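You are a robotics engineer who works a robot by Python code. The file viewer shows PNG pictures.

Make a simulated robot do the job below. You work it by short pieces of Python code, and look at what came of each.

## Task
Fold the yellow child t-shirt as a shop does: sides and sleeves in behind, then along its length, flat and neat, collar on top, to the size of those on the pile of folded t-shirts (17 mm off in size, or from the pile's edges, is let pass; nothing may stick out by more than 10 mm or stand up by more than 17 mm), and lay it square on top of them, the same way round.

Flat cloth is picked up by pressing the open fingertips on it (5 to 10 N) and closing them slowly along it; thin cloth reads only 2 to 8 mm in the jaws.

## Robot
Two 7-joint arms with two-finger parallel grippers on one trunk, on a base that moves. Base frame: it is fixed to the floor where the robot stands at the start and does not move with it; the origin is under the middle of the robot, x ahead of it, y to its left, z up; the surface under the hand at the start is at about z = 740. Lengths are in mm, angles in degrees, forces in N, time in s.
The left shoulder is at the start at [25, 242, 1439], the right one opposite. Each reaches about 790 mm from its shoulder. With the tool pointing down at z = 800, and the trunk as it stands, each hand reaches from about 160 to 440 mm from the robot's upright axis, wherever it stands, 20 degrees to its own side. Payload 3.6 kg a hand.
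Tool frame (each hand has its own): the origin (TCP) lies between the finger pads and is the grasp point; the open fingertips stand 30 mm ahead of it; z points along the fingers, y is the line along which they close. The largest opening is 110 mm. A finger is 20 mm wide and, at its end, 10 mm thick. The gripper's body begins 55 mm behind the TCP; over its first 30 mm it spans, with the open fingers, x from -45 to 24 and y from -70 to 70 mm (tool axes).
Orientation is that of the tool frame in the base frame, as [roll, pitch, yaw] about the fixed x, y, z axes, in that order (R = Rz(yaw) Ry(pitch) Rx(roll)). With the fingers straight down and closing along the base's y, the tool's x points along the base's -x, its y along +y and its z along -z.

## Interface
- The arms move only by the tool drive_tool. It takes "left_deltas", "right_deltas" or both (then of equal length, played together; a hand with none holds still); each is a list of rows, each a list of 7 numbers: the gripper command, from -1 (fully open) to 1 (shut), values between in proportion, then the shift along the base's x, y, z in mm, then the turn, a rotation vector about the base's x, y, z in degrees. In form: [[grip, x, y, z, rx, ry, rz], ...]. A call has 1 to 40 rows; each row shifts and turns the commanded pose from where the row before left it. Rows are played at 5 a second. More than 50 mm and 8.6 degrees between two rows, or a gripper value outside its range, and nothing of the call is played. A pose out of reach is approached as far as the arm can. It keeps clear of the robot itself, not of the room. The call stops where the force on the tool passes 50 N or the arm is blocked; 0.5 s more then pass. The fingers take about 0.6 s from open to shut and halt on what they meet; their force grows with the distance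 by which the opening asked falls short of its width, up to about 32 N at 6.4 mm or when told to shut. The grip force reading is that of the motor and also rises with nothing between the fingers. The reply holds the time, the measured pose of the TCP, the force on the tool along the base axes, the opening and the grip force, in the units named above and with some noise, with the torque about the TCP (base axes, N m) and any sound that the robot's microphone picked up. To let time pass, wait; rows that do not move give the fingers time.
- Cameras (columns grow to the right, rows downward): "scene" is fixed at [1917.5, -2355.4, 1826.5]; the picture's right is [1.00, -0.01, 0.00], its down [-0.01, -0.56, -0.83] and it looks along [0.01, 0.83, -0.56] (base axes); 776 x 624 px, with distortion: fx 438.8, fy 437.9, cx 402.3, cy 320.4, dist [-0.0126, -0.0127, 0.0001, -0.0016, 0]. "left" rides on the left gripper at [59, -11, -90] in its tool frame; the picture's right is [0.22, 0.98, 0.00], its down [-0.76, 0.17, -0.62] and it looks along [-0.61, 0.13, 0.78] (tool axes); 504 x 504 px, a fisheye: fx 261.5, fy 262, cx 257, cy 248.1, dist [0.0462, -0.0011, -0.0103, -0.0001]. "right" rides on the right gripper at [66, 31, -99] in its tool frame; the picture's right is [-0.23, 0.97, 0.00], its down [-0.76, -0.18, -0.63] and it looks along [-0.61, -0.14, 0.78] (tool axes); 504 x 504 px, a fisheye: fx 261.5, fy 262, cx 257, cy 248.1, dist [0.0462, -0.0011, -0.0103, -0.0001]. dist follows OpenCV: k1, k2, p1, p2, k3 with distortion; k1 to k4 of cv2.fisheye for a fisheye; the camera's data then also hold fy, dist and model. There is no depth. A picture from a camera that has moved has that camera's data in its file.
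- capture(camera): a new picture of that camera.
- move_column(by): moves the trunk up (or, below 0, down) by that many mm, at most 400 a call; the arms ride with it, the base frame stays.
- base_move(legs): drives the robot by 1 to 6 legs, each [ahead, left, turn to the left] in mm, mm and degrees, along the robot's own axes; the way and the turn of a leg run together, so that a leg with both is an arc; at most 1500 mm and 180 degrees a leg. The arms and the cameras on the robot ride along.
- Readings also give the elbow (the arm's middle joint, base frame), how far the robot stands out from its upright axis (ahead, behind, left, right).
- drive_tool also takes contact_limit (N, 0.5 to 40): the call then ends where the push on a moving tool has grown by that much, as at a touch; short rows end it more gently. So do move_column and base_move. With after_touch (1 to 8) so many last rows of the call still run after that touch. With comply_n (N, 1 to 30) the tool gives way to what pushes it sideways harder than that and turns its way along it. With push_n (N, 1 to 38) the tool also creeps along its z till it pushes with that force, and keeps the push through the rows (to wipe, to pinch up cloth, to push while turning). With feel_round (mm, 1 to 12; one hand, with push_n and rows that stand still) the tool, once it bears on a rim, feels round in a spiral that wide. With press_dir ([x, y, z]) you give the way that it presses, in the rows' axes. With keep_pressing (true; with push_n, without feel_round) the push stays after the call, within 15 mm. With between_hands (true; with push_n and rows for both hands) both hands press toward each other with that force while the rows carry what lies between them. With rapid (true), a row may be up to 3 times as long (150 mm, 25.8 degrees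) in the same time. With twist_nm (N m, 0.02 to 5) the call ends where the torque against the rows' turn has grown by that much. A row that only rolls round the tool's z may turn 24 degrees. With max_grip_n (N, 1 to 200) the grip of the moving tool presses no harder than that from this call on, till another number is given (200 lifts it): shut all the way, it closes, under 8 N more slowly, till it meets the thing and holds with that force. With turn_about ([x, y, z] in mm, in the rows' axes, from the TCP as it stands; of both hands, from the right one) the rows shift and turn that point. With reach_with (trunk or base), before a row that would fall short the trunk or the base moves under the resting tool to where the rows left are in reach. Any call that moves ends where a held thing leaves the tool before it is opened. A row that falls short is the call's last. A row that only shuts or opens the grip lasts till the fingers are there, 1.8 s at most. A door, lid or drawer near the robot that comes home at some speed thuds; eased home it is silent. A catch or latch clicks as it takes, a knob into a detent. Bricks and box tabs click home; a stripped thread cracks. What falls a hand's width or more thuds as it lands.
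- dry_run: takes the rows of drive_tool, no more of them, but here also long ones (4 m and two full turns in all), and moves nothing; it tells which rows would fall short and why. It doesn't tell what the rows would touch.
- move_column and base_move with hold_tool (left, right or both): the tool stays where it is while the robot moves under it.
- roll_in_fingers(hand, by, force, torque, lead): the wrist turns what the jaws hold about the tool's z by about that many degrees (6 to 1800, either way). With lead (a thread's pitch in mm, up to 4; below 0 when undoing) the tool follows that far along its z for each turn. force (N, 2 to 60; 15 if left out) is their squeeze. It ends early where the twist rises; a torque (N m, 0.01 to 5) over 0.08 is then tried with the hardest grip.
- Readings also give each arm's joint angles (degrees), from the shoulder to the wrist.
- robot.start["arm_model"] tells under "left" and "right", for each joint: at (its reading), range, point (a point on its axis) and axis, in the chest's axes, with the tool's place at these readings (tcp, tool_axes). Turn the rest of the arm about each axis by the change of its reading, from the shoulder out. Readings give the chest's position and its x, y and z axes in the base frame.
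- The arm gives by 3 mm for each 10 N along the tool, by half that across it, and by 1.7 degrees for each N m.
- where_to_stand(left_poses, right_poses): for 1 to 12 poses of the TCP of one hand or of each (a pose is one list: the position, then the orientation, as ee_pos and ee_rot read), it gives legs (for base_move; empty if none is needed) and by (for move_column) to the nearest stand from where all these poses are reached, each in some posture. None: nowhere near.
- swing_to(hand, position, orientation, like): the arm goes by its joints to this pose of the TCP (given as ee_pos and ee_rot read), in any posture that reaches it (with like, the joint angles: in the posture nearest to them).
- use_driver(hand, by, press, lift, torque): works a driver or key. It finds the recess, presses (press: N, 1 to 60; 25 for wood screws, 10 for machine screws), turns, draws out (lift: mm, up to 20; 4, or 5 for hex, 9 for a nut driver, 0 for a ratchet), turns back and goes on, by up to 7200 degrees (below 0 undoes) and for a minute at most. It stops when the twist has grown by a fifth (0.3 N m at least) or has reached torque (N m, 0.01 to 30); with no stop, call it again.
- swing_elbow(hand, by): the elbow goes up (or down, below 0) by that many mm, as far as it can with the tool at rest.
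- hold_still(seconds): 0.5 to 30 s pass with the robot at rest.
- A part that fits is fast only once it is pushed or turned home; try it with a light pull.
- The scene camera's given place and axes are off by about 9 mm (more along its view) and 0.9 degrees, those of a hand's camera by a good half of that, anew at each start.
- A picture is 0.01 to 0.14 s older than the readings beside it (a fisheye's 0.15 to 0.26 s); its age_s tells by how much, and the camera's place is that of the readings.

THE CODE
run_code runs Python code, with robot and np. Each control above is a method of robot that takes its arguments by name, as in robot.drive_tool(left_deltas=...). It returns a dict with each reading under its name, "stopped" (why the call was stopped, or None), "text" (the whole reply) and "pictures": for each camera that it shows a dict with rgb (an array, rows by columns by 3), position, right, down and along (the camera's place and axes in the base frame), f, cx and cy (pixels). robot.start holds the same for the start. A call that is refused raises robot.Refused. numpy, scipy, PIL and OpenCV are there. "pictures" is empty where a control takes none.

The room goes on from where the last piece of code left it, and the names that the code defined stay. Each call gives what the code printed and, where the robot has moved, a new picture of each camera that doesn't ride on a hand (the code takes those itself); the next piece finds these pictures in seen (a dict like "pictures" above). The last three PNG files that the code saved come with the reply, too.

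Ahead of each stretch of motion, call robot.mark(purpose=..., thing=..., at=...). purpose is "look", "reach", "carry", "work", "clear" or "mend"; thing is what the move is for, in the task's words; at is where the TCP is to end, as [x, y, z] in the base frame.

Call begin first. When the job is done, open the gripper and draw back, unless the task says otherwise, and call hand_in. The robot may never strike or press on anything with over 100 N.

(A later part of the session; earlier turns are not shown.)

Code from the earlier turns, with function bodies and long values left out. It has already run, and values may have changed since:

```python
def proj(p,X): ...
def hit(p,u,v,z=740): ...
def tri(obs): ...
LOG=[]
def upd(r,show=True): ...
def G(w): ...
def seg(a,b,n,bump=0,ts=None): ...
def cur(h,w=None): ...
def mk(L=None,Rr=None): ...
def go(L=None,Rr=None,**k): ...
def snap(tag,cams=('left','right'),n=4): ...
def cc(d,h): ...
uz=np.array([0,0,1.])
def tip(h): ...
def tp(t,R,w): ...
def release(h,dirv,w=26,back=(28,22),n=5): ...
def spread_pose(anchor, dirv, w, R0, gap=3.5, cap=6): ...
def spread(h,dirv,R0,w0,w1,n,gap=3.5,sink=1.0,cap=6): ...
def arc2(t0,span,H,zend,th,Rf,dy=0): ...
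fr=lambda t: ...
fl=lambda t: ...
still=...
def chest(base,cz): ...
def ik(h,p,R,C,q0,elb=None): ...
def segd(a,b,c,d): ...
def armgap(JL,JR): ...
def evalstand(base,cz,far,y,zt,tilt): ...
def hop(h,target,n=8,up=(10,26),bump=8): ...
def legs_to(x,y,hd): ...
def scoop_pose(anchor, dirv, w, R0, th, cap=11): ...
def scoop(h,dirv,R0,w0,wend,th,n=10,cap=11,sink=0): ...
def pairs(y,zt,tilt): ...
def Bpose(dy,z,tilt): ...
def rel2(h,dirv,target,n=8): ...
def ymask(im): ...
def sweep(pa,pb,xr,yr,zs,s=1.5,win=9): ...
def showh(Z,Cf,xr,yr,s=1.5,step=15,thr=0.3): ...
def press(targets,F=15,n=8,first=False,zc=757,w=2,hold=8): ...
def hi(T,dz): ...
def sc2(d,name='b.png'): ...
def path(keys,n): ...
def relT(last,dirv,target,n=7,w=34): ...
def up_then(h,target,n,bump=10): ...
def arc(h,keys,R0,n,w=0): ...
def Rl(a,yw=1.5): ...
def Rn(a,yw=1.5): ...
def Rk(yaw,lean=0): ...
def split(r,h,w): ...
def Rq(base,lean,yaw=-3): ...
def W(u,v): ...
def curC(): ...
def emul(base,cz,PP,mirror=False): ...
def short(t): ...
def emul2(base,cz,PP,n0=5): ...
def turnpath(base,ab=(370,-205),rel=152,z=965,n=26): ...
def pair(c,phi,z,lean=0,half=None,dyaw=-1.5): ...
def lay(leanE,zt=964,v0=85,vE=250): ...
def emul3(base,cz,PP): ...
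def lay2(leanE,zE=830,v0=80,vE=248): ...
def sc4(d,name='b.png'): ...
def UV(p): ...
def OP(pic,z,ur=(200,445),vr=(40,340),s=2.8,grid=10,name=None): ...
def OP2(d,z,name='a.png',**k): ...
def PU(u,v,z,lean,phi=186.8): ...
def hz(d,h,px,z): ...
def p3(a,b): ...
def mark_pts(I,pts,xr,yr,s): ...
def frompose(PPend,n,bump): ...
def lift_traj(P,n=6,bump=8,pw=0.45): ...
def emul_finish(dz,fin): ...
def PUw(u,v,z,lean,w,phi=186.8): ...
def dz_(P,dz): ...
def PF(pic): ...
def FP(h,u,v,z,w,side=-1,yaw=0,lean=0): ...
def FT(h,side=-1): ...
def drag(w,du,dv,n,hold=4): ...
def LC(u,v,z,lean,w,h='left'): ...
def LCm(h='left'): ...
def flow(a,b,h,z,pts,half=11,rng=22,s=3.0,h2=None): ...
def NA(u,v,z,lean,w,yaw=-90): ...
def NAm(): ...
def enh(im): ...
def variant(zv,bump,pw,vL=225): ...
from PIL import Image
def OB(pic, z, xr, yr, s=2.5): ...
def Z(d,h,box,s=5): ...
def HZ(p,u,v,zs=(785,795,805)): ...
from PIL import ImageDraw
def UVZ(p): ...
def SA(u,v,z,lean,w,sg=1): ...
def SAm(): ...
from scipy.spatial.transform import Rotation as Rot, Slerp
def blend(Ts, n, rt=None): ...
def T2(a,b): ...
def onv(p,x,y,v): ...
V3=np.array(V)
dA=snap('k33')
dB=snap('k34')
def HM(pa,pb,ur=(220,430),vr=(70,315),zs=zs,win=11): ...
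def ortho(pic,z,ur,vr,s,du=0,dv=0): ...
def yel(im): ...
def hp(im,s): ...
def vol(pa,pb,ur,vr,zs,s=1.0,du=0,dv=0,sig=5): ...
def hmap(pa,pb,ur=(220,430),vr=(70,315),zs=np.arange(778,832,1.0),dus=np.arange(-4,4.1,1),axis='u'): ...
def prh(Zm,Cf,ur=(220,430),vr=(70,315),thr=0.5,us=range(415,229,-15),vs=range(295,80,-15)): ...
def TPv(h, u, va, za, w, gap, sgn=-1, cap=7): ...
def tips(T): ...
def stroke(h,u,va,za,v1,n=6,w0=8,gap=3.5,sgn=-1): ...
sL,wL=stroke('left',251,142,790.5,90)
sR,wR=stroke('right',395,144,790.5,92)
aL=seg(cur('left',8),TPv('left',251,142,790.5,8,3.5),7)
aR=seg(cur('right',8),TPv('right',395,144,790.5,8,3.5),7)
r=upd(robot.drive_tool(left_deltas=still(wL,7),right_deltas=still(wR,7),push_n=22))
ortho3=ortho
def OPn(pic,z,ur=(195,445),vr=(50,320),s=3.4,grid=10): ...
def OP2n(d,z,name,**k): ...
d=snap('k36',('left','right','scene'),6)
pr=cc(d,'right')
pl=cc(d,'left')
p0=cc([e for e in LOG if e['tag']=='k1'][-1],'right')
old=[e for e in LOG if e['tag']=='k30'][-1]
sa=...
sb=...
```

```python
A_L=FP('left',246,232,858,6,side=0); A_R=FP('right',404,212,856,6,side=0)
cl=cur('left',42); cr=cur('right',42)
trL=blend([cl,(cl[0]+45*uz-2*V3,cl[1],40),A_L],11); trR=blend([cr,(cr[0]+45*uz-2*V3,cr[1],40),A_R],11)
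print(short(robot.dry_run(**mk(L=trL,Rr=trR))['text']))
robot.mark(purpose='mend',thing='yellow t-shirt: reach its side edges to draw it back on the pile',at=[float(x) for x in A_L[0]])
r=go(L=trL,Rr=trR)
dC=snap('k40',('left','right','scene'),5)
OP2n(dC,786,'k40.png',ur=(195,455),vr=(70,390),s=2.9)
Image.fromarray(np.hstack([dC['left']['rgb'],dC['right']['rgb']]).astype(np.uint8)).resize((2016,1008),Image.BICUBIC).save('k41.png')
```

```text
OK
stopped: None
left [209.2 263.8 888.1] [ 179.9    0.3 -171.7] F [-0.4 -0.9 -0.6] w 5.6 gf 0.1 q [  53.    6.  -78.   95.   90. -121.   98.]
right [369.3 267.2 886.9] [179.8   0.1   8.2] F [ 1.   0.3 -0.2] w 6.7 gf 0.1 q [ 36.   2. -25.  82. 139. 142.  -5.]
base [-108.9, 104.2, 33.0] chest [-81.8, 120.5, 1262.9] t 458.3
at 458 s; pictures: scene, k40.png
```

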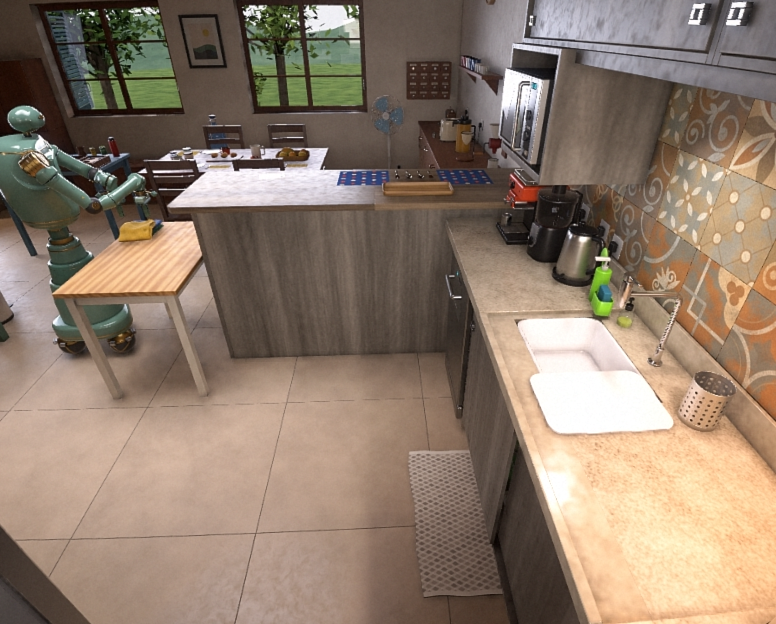

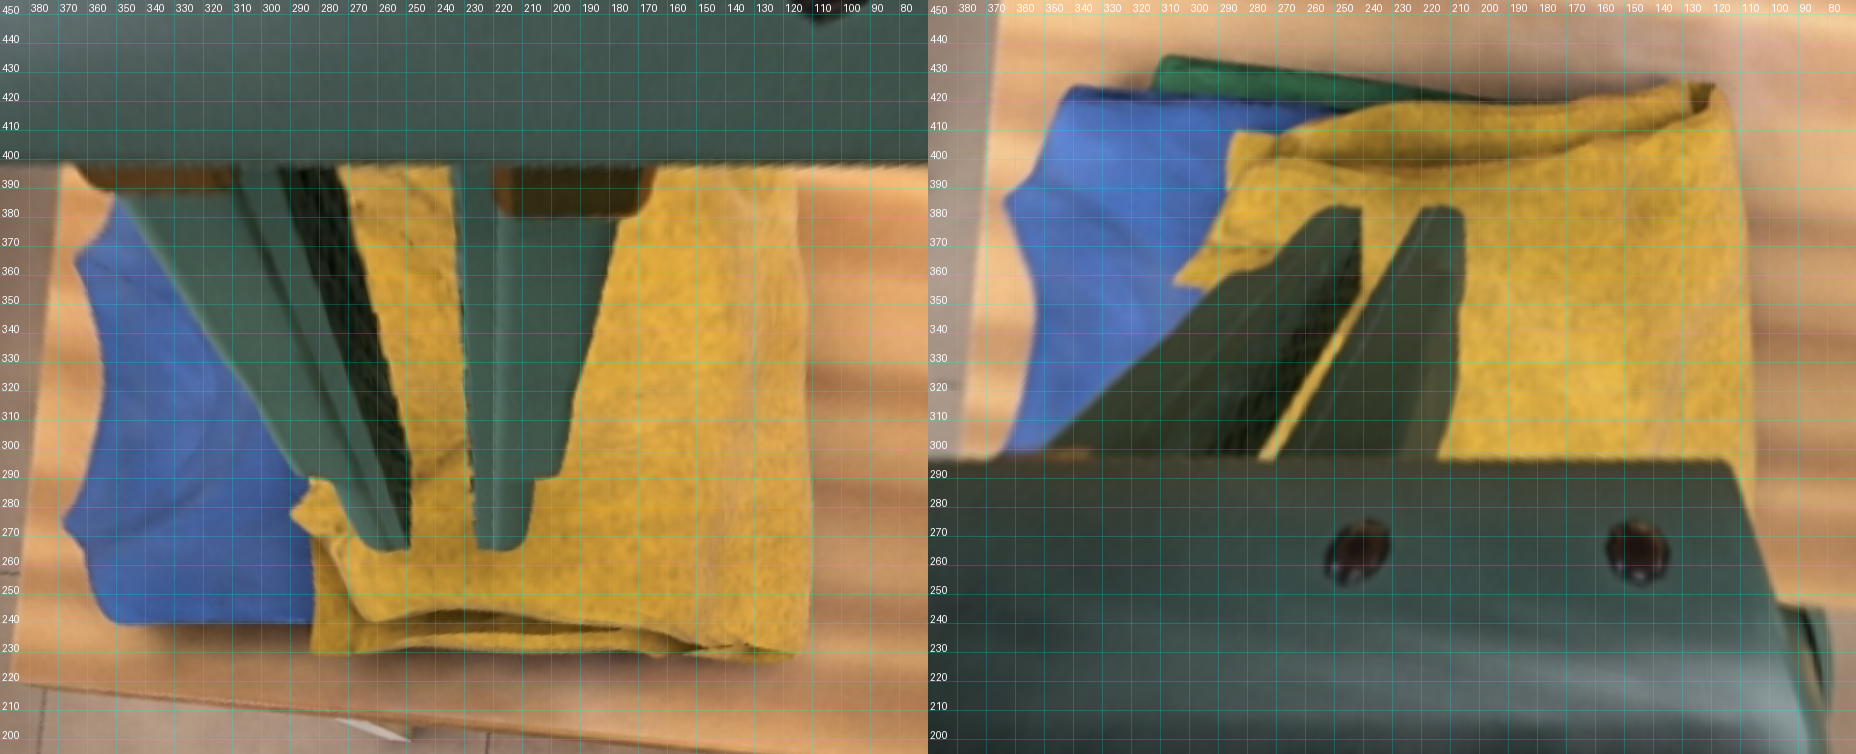

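View /workdir/runs/start0/k41.png

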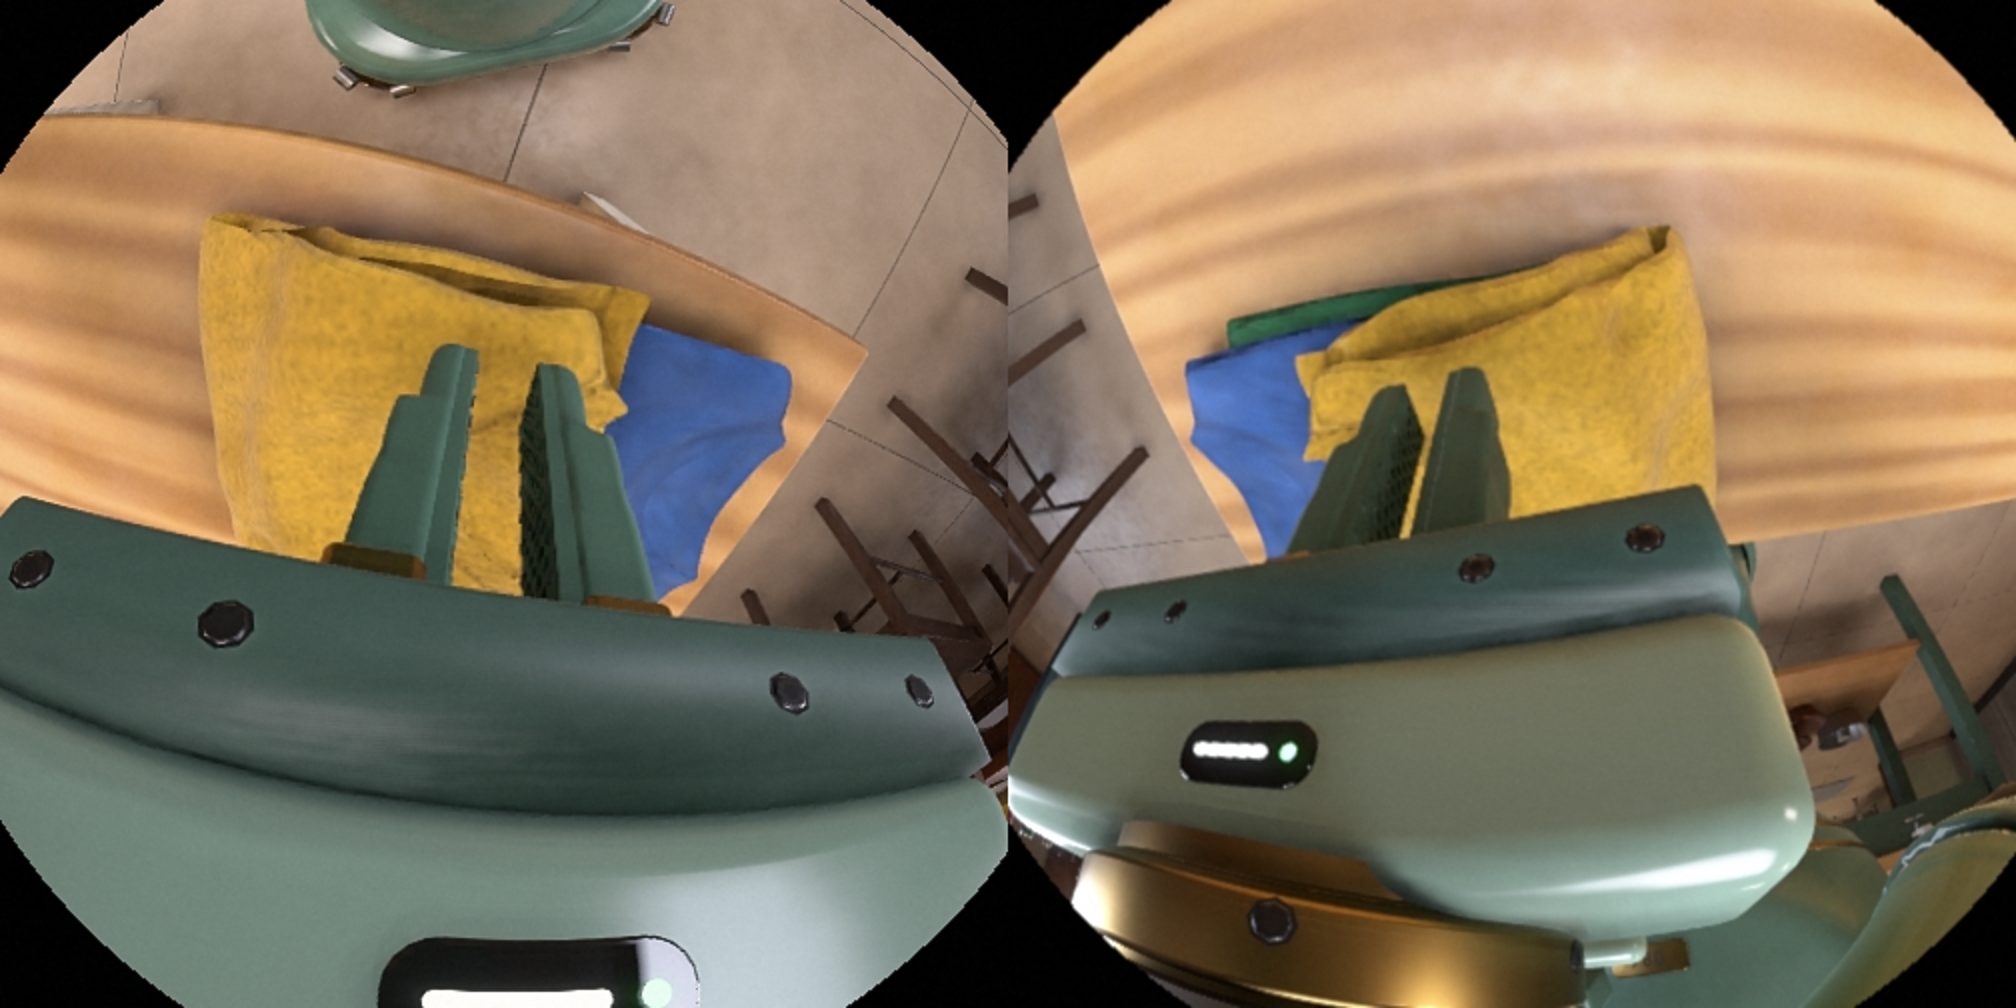

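```python
def ray2(pic,u,v,z,z2):
    C=UVZ(pic['position']); P=np.array([u,v,z]); t=(z2-C[2])/(z-C[2]); return np.round(C+t*(P-C),1)
def pix(pic,u,v,z): return proj(pic,np.r_[W(u,v)[:2],z][None])[0]
pA=cc(dA,'right'); pB=cc(dB,'right'); pC=cc(dC,'right')
ims=[OPn(p,765,ur=(395,450),vr=(235,385),s=8) for p in (pA,pB,pC)]
Image.fromarray(np.vstack(ims)).save('k42.png')
for nm,a,b,c in (('green',(431,257),(432,231),(435.5,308)),('blue',(421,271),(421.5,252),(425,341))):
    xa=pix(pA,*a,800); xb=pix(pB,*b,800)
    X=UVZ(tri([(pA,*xa),(pB,*xb)])[0]); print(nm,np.round(X,1),'now',ray2(pC,*c,786,X[2]))
```

```text
green [422.8 274.7 737.4] now [427.5 340.5 737.4]
blue [413.3 285.9 757.9] now [418.9 364.2 757.9]
at 458 s; pictures: k42.png
```

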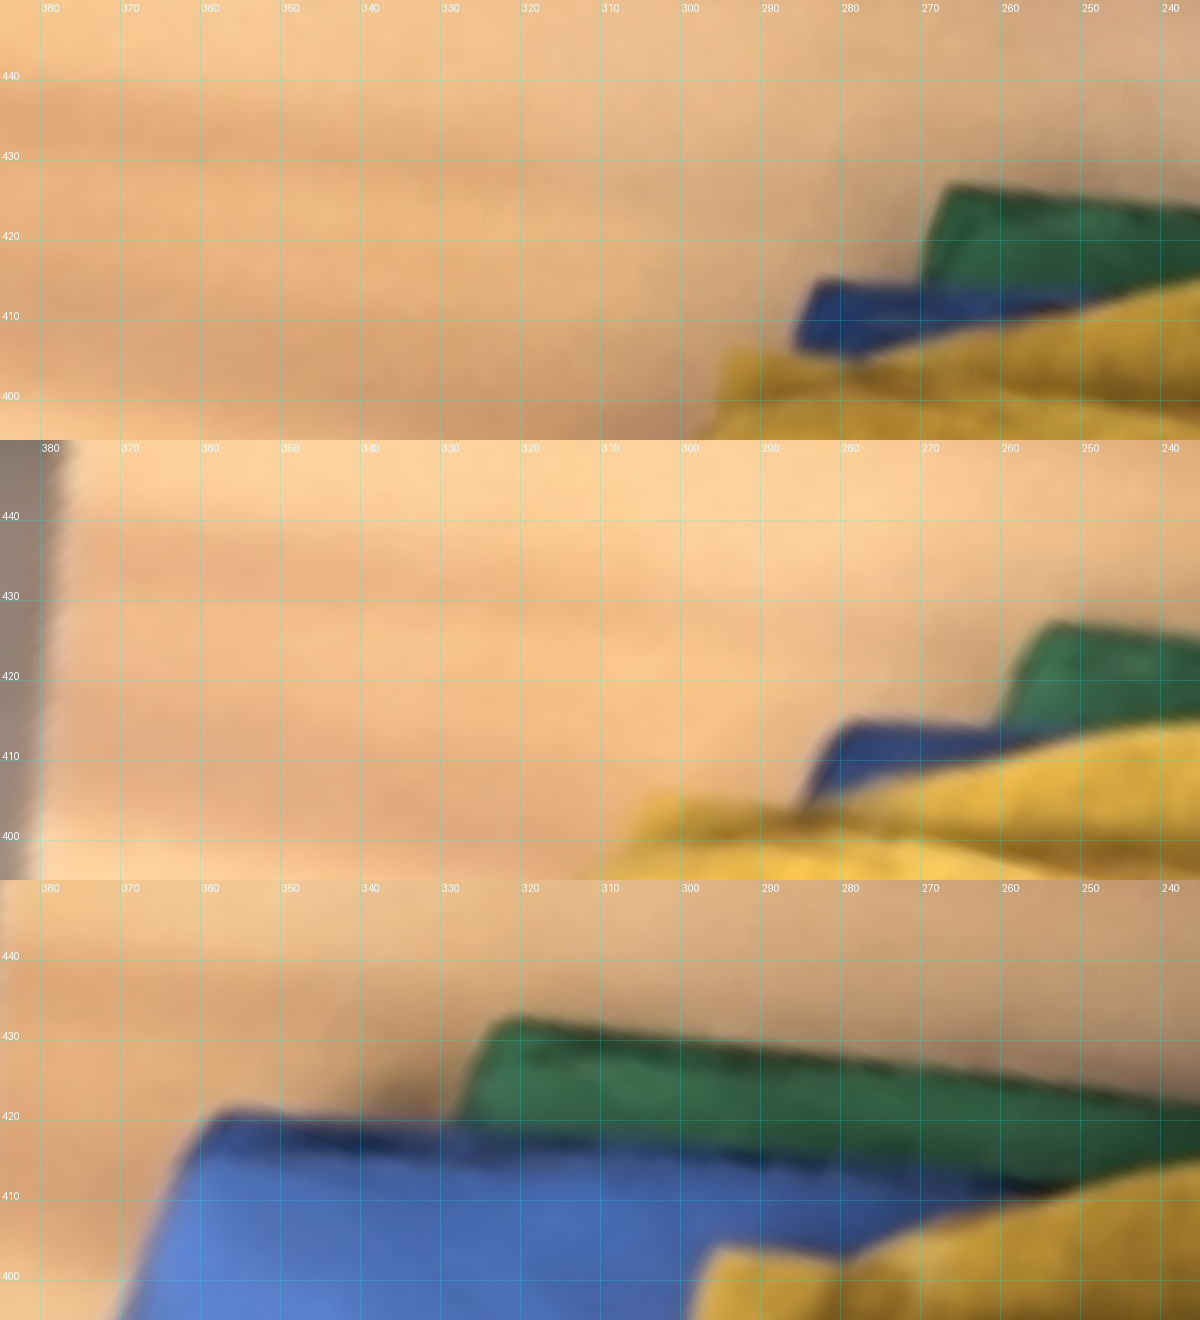

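```python
TL=FP('left',249,279,799,24,side=-1); TR=FP('right',411,222,802,5,side=0)
trL=seg(cur('left',6),TL,7); trR=seg(cur('right',6),TR,7)
endL=FP('left',255,359,787,24,side=-1); endR=FP('right',409,302,787,5,side=0)
print(short(robot.dry_run(**mk(L=trL+[FP('left',249,279,787,24,side=-1)]+seg(FP('left',249,279,787,24,side=-1),endL,6),Rr=trR+[FP('right',409,222,787,5,side=0)]+seg(FP('right',409,222,787,5,side=0),endR,6)))['text']))
robot.mark(purpose='mend',thing='yellow t-shirt: fingertips onto its hem half',at=[float(x) for x in TL[0]])
r=go(L=trL,Rr=trR)
d=snap('k43')
OP2n(d,788,'k43.png',ur=(205,445),vr=(130,370),s=3.8)
```

```text
OK
stopped: None
left [203.7 329.6 829. ] [-179.9    0.  -171.7] F [-0.5 -1.1 -0.5] w 26.6 gf 0.1 q [  48.   13.  -76.   89.   80. -110.   81.]
right [374.  279.2 832. ] [-179.8   -0.1    8.7] F [ 0.7  0.  -0.5] w 5.6 gf 2.4 q [ 34.  -6. -17.  71. 140. 124.  -1.]
base [-108.9, 104.2, 33.0] chest [-81.9, 120.6, 1262.9] t 460.8
at 461 s; pictures: scene, k43.png
```

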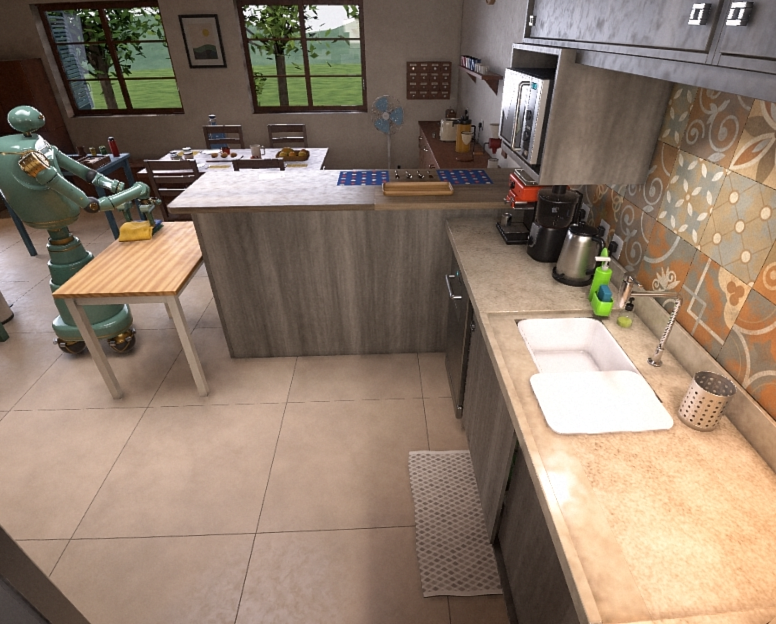

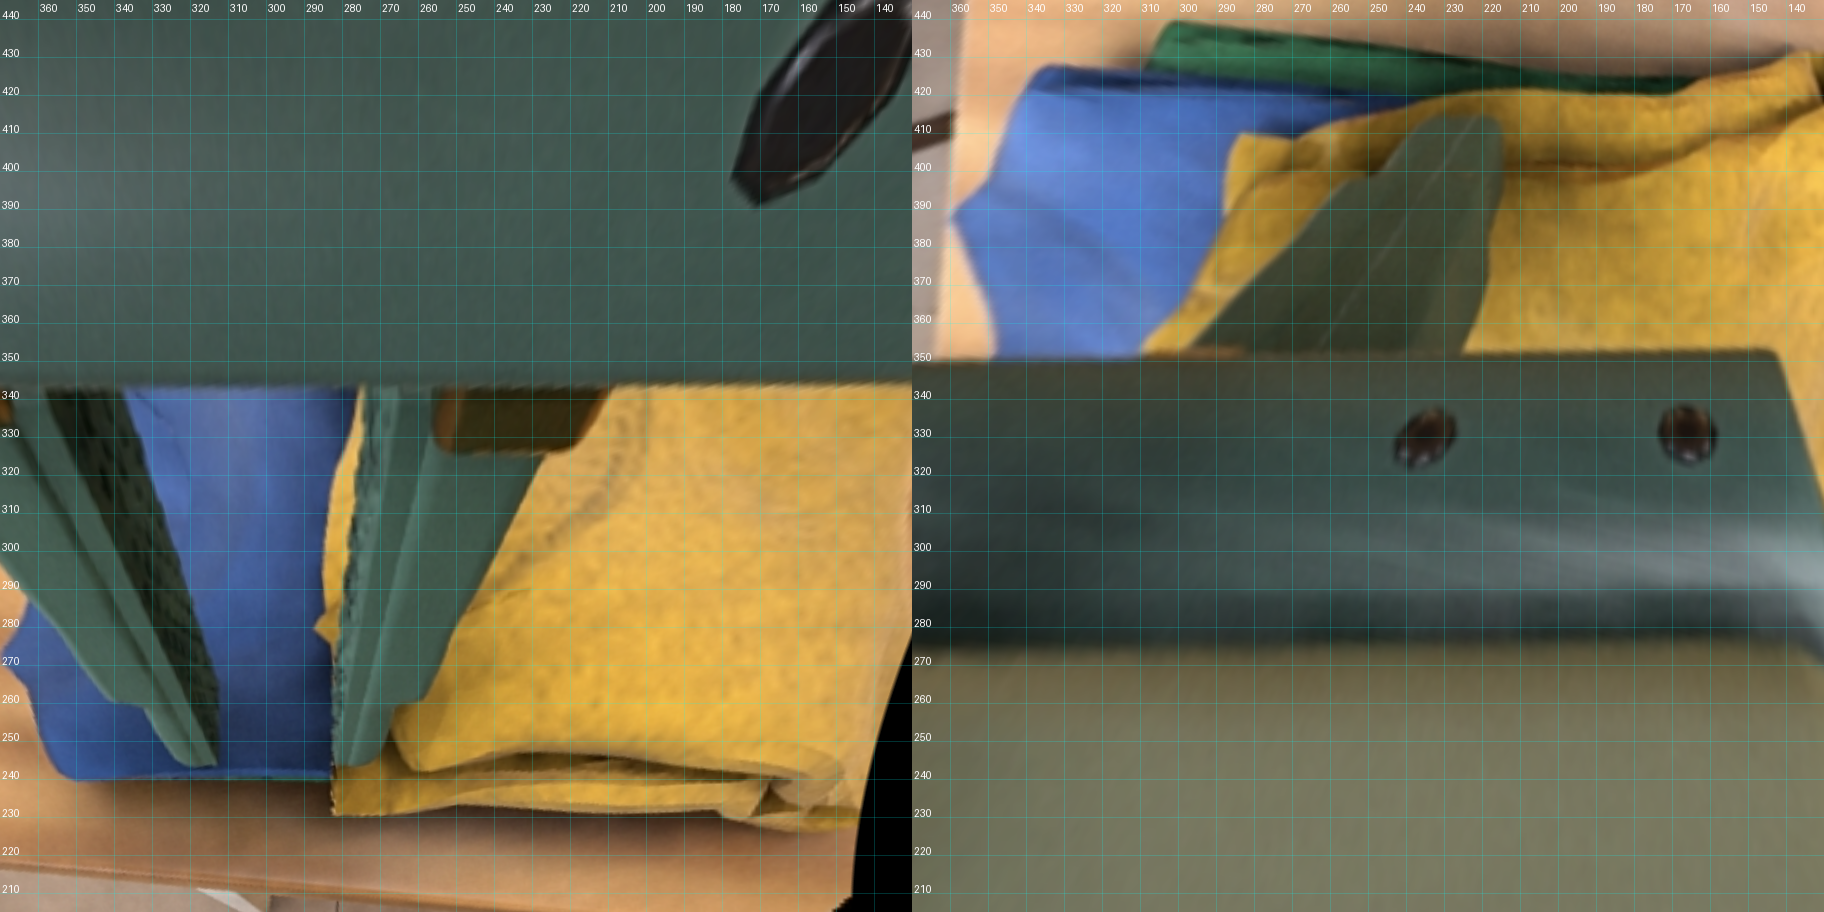

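```python
robot.mark(purpose='mend',thing='yellow t-shirt: draw it back onto the pile',at=[float(x) for x in FP('left',255,356,787,24,side=-1)[0]])
r=go(L=seg(cur('left',26),FP('left',250,276.5,790,26,side=-1),3),Rr=seg(cur('right',6),FP('right',409,222,790,6,side=0),3))
r=upd(robot.drive_tool(left_deltas=drag(26,1.2,15,5,4),right_deltas=drag(6,0,15,5,4),push_n=5))
print(FT('left',-1),FT('right',0))
d=snap('k44',('left','right','scene'))
OP2n(d,788,'k44.png',ur=(205,445),vr=(130,370),s=3.8)
sc4(d,'k45.png')
```

```text
stopped: None
left [205.3 327.2 820.4] [-179.9   -0.1 -171.7] F [-0.3 -1.  -0.5] w 25.5 gf 0.1 q [  48.   12.  -76.   88.   78. -108.   80.]
right [373.5 278.6 821.2] [-179.9   -0.1    8.3] F [1.7 0.1 2.7] w 5.9 gf 0.1 q [ 33.  -6. -15.  69. 141. 120.   0.]
base [-108.9, 104.2, 33.0] chest [-82.1, 120.5, 1263.0] t 462.0
stopped: None
left [203.7 339.7 816.1] [-179.4    0.1 -171.8] F [-0.3 -3.9  5.1] w 26.0 gf 0.9 q [  47.   14.  -75.   87.   78. -106.   77.]
right [371.7 292.5 820.1] [180.   -0.1   8.3] F [ 1.3 -2.5  3.6] w 5.9 gf 0.0 q [ 35.  -9. -15.  65. 140. 118.   2.]
base [-108.9, 104.2, 33.0] chest [-82.3, 120.1, 1263.0] t 464.3
[250.6 288.4 786.3] [410.1 235.8 790.1]
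at 464 s; pictures: scene, k44.png, k45.png
```

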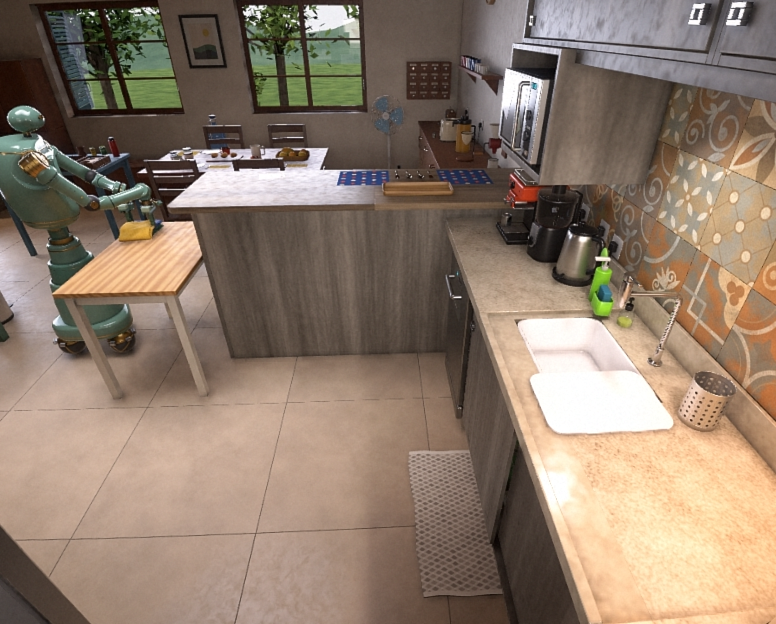

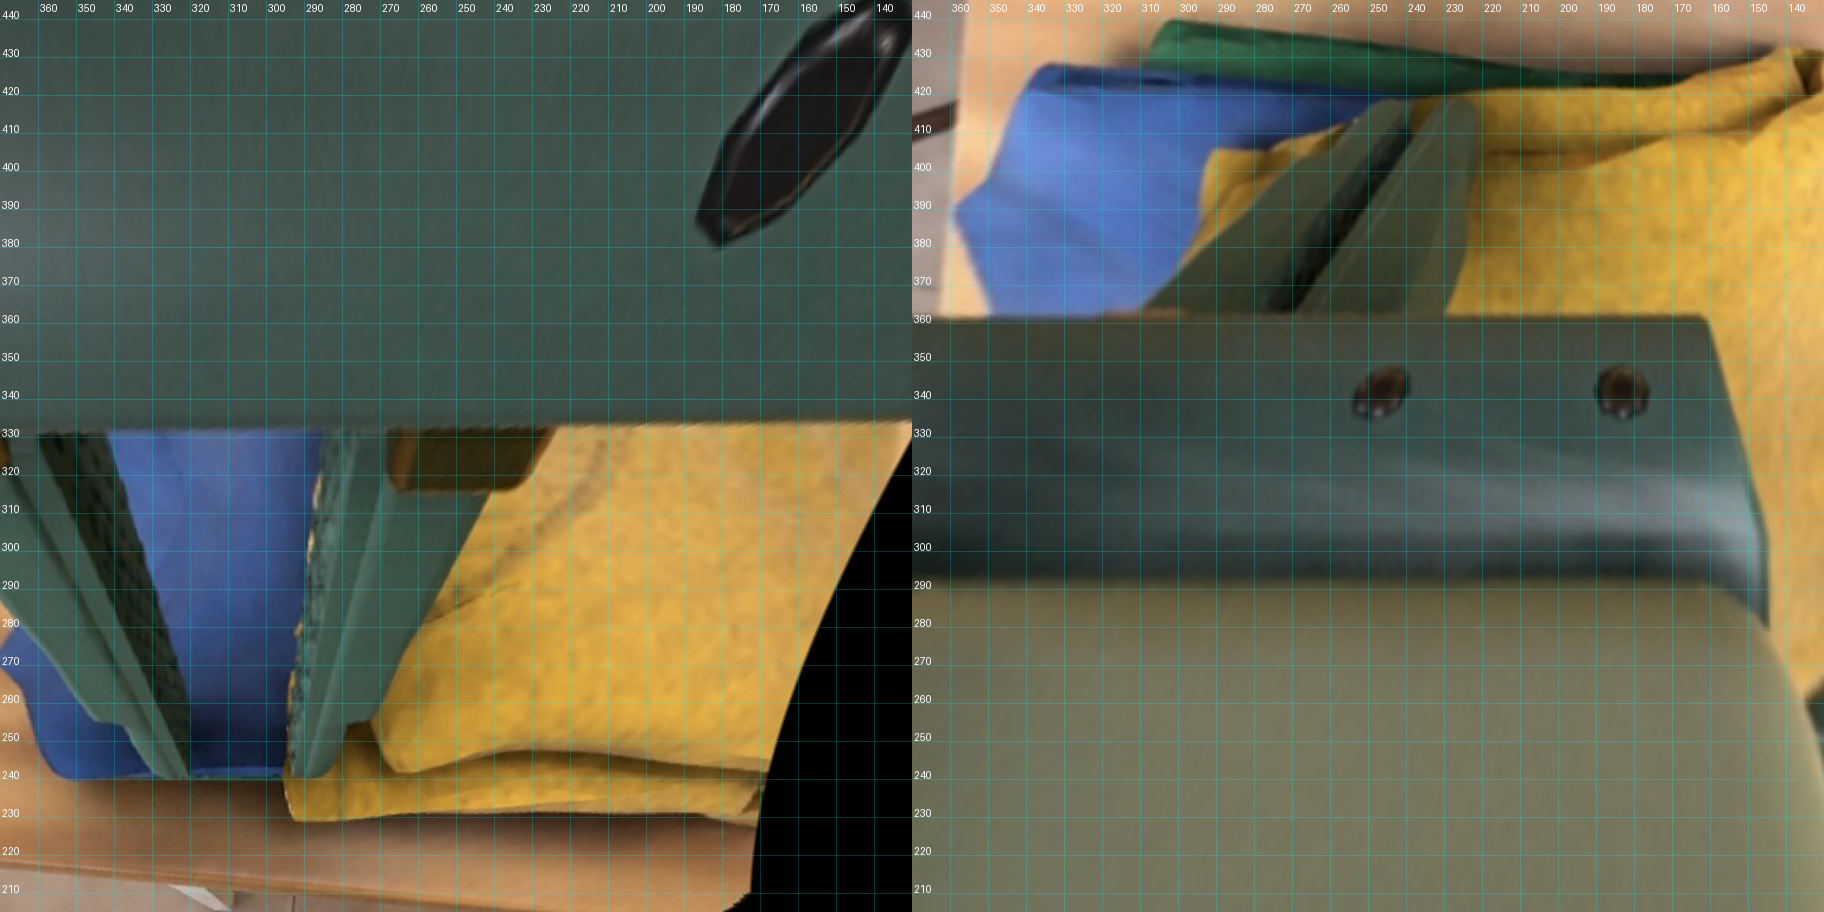

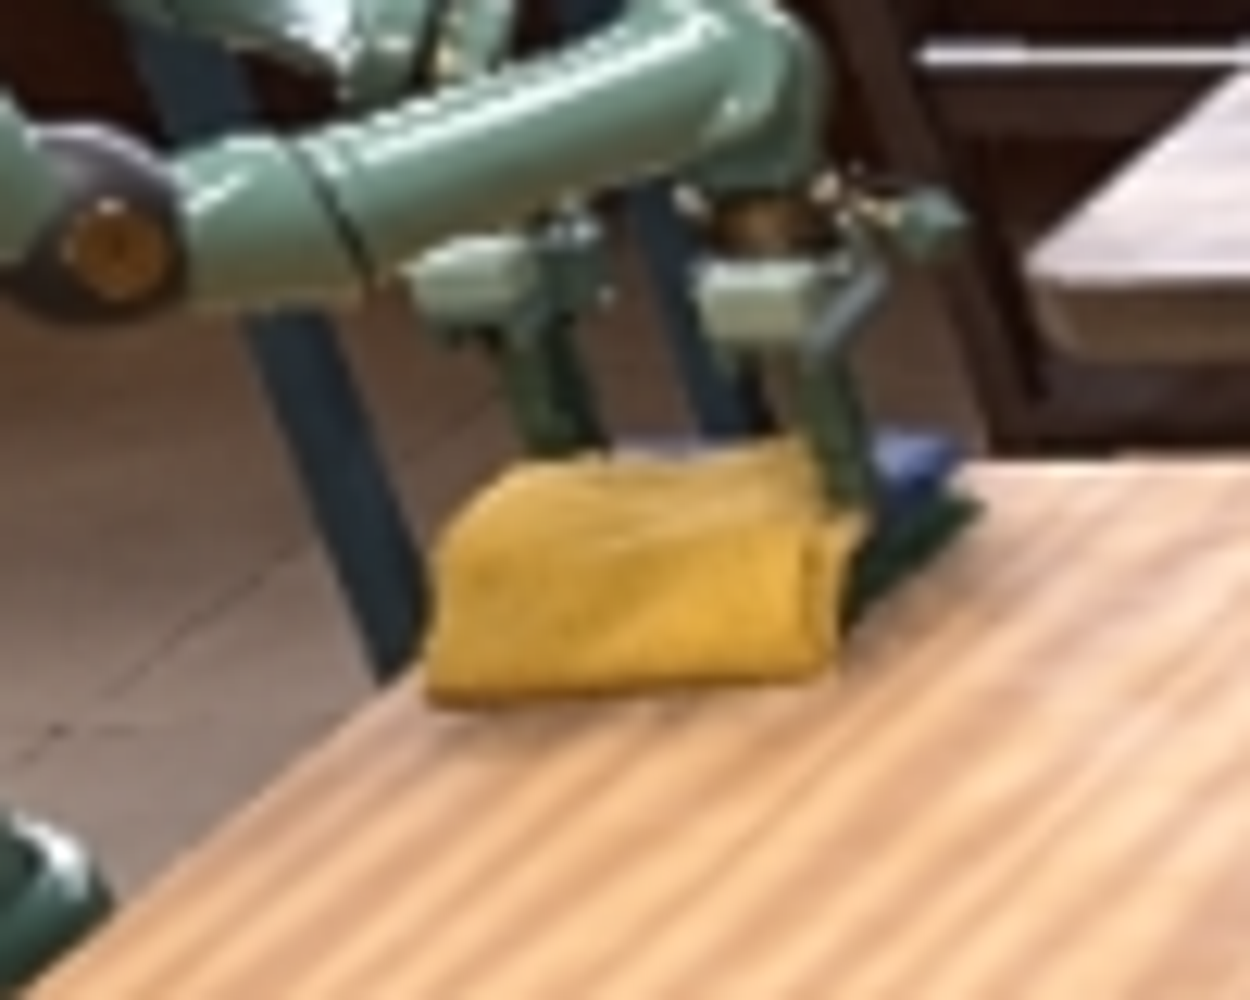

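```python
r=upd(robot.drive_tool(left_deltas=drag(26,1.2,15,5,1),right_deltas=drag(6,0,15,5,1),push_n=5))
print(FT('left',-1),FT('right',0))
d=snap('k46',('left','right','scene'))
OP2n(d,788,'k46.png',ur=(205,445),vr=(130,370),s=3.8)
sc4(d,'k47.png')
```

```text
stopped: None
left [202.6 354.6 816.1] [-179.3    0.1 -171.7] F [-0.3 -3.8  4.6] w 26.0 gf 1.5 q [  48.   16.  -74.   87.   78. -105.   75.]
right [369.4 307.8 819.4] [180.   -0.1   8.3] F [ 1.5 -1.9  2.9] w 6.2 gf 0.2 q [ 37. -11. -14.  61. 140. 116.   4.]
base [-108.9, 104.2, 33.0] chest [-82.3, 120.3, 1263.0] t 465.9
[251.7 303.3 786.3] [410.  251.3 789.4]
at 466 s; pictures: scene, k46.png, k47.png
```

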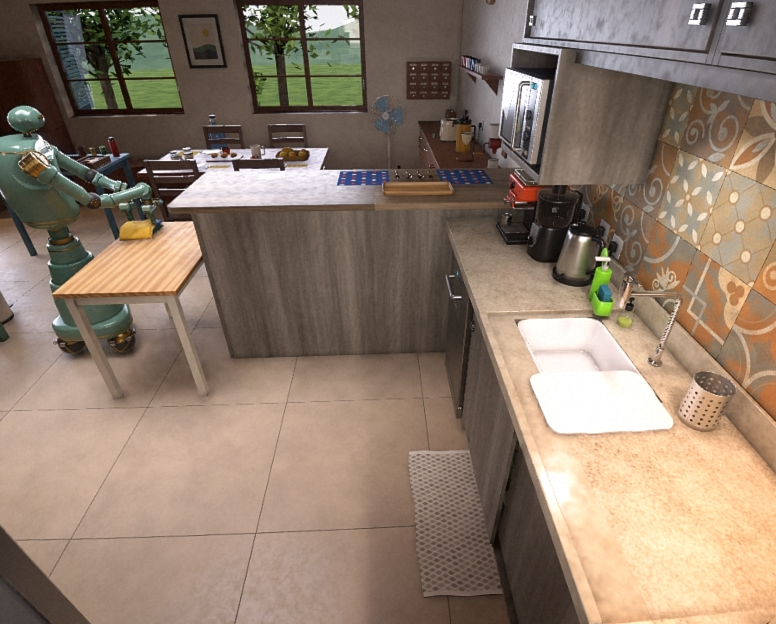

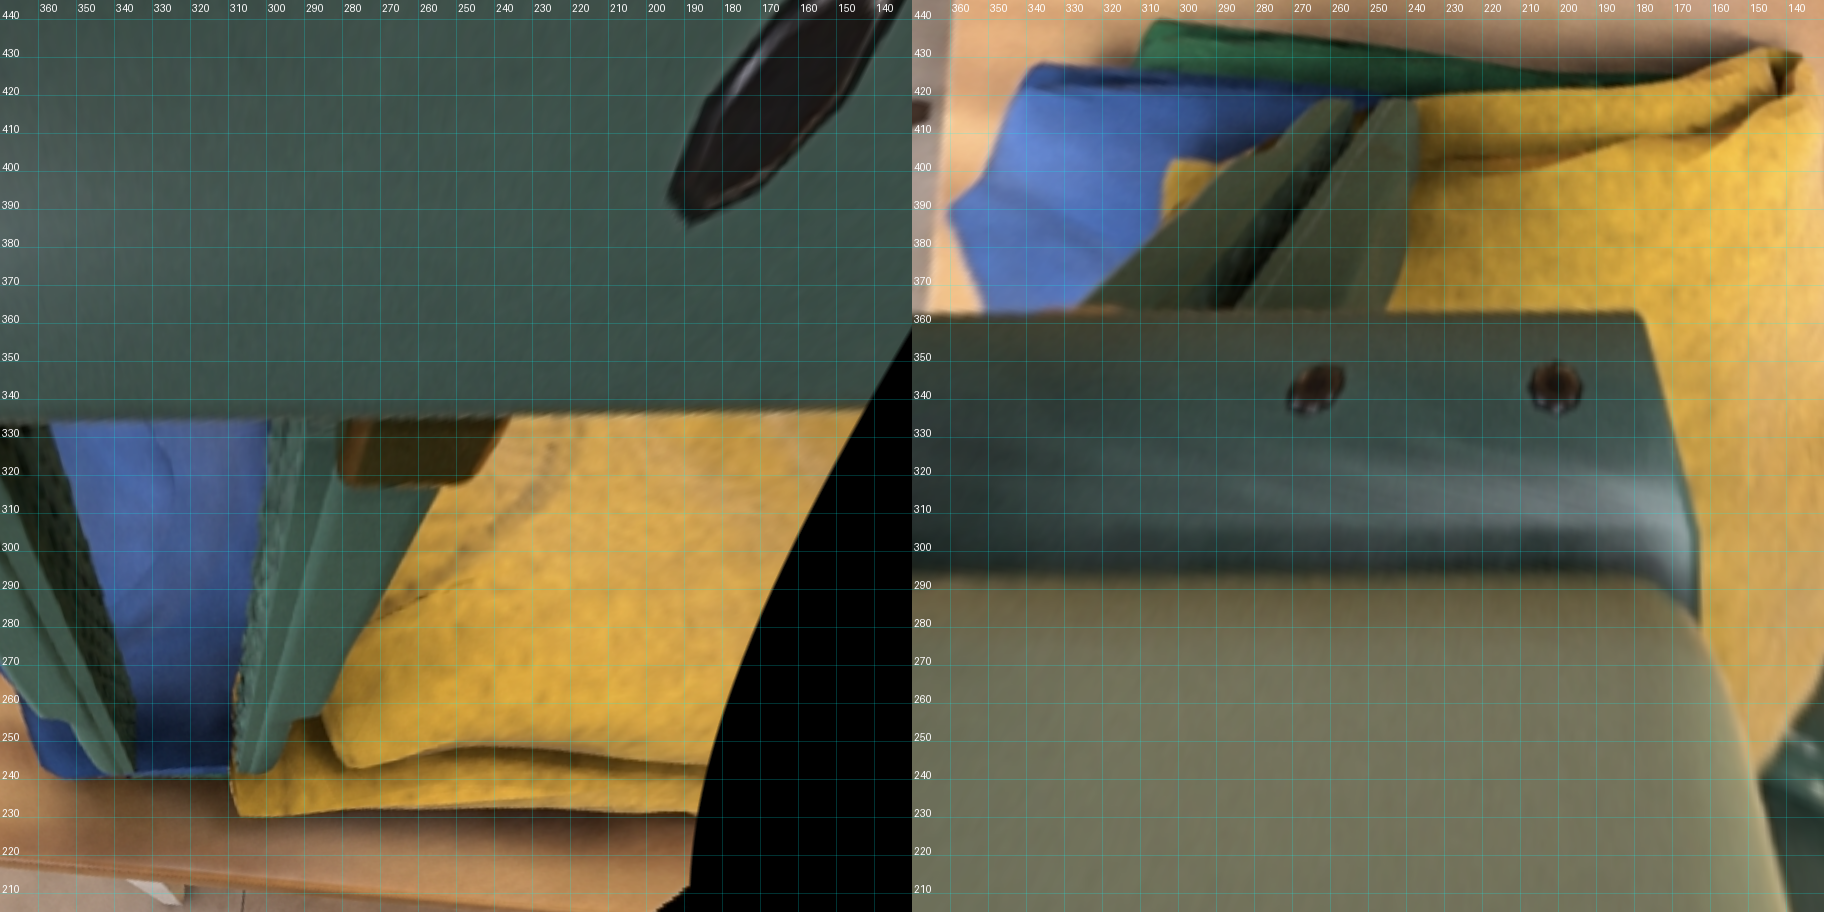

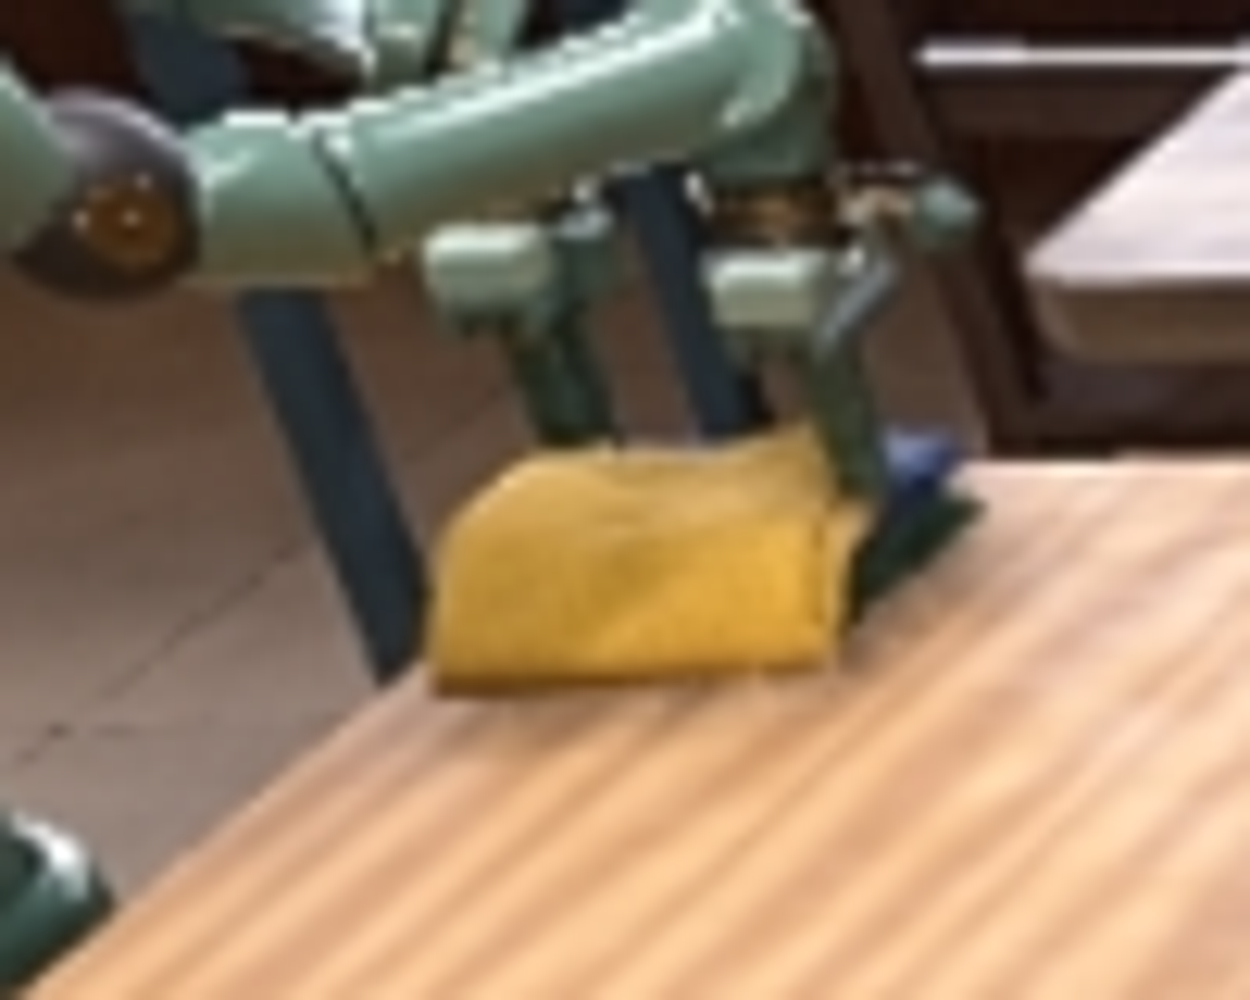

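```python
r=upd(robot.drive_tool(left_deltas=drag(26,4,31,9,1),right_deltas=drag(6,2,35,9,1),push_n=5))
print(FT('left',-1),FT('right',0))
d=snap('k48',('left','right','scene'))
OP2n(d,788,'k48.png',ur=(205,445),vr=(140,380),s=3.8)
sc4(d,'k49.png')
```

```text
stopped: None
left [201.8 386.4 815.5] [-179.5    0.1 -171.7] F [ 0.3 -2.7  2.8] w 25.8 gf 0.9 q [  48.   19.  -73.   87.   79. -104.   71.]
right [366.2 343.2 816.2] [180.   -0.1   8.4] F [ 1.1 -2.2  4. ] w 6.2 gf 0.3 q [ 43. -16. -11.  48. 141. 107.   9.]
base [-108.9, 104.2, 33.0] chest [-82.2, 120.4, 1262.9] t 468.5
[255.5 335.1 785.7] [412.  286.7 786.2]
at 469 s; pictures: scene, k48.png, k49.png
```

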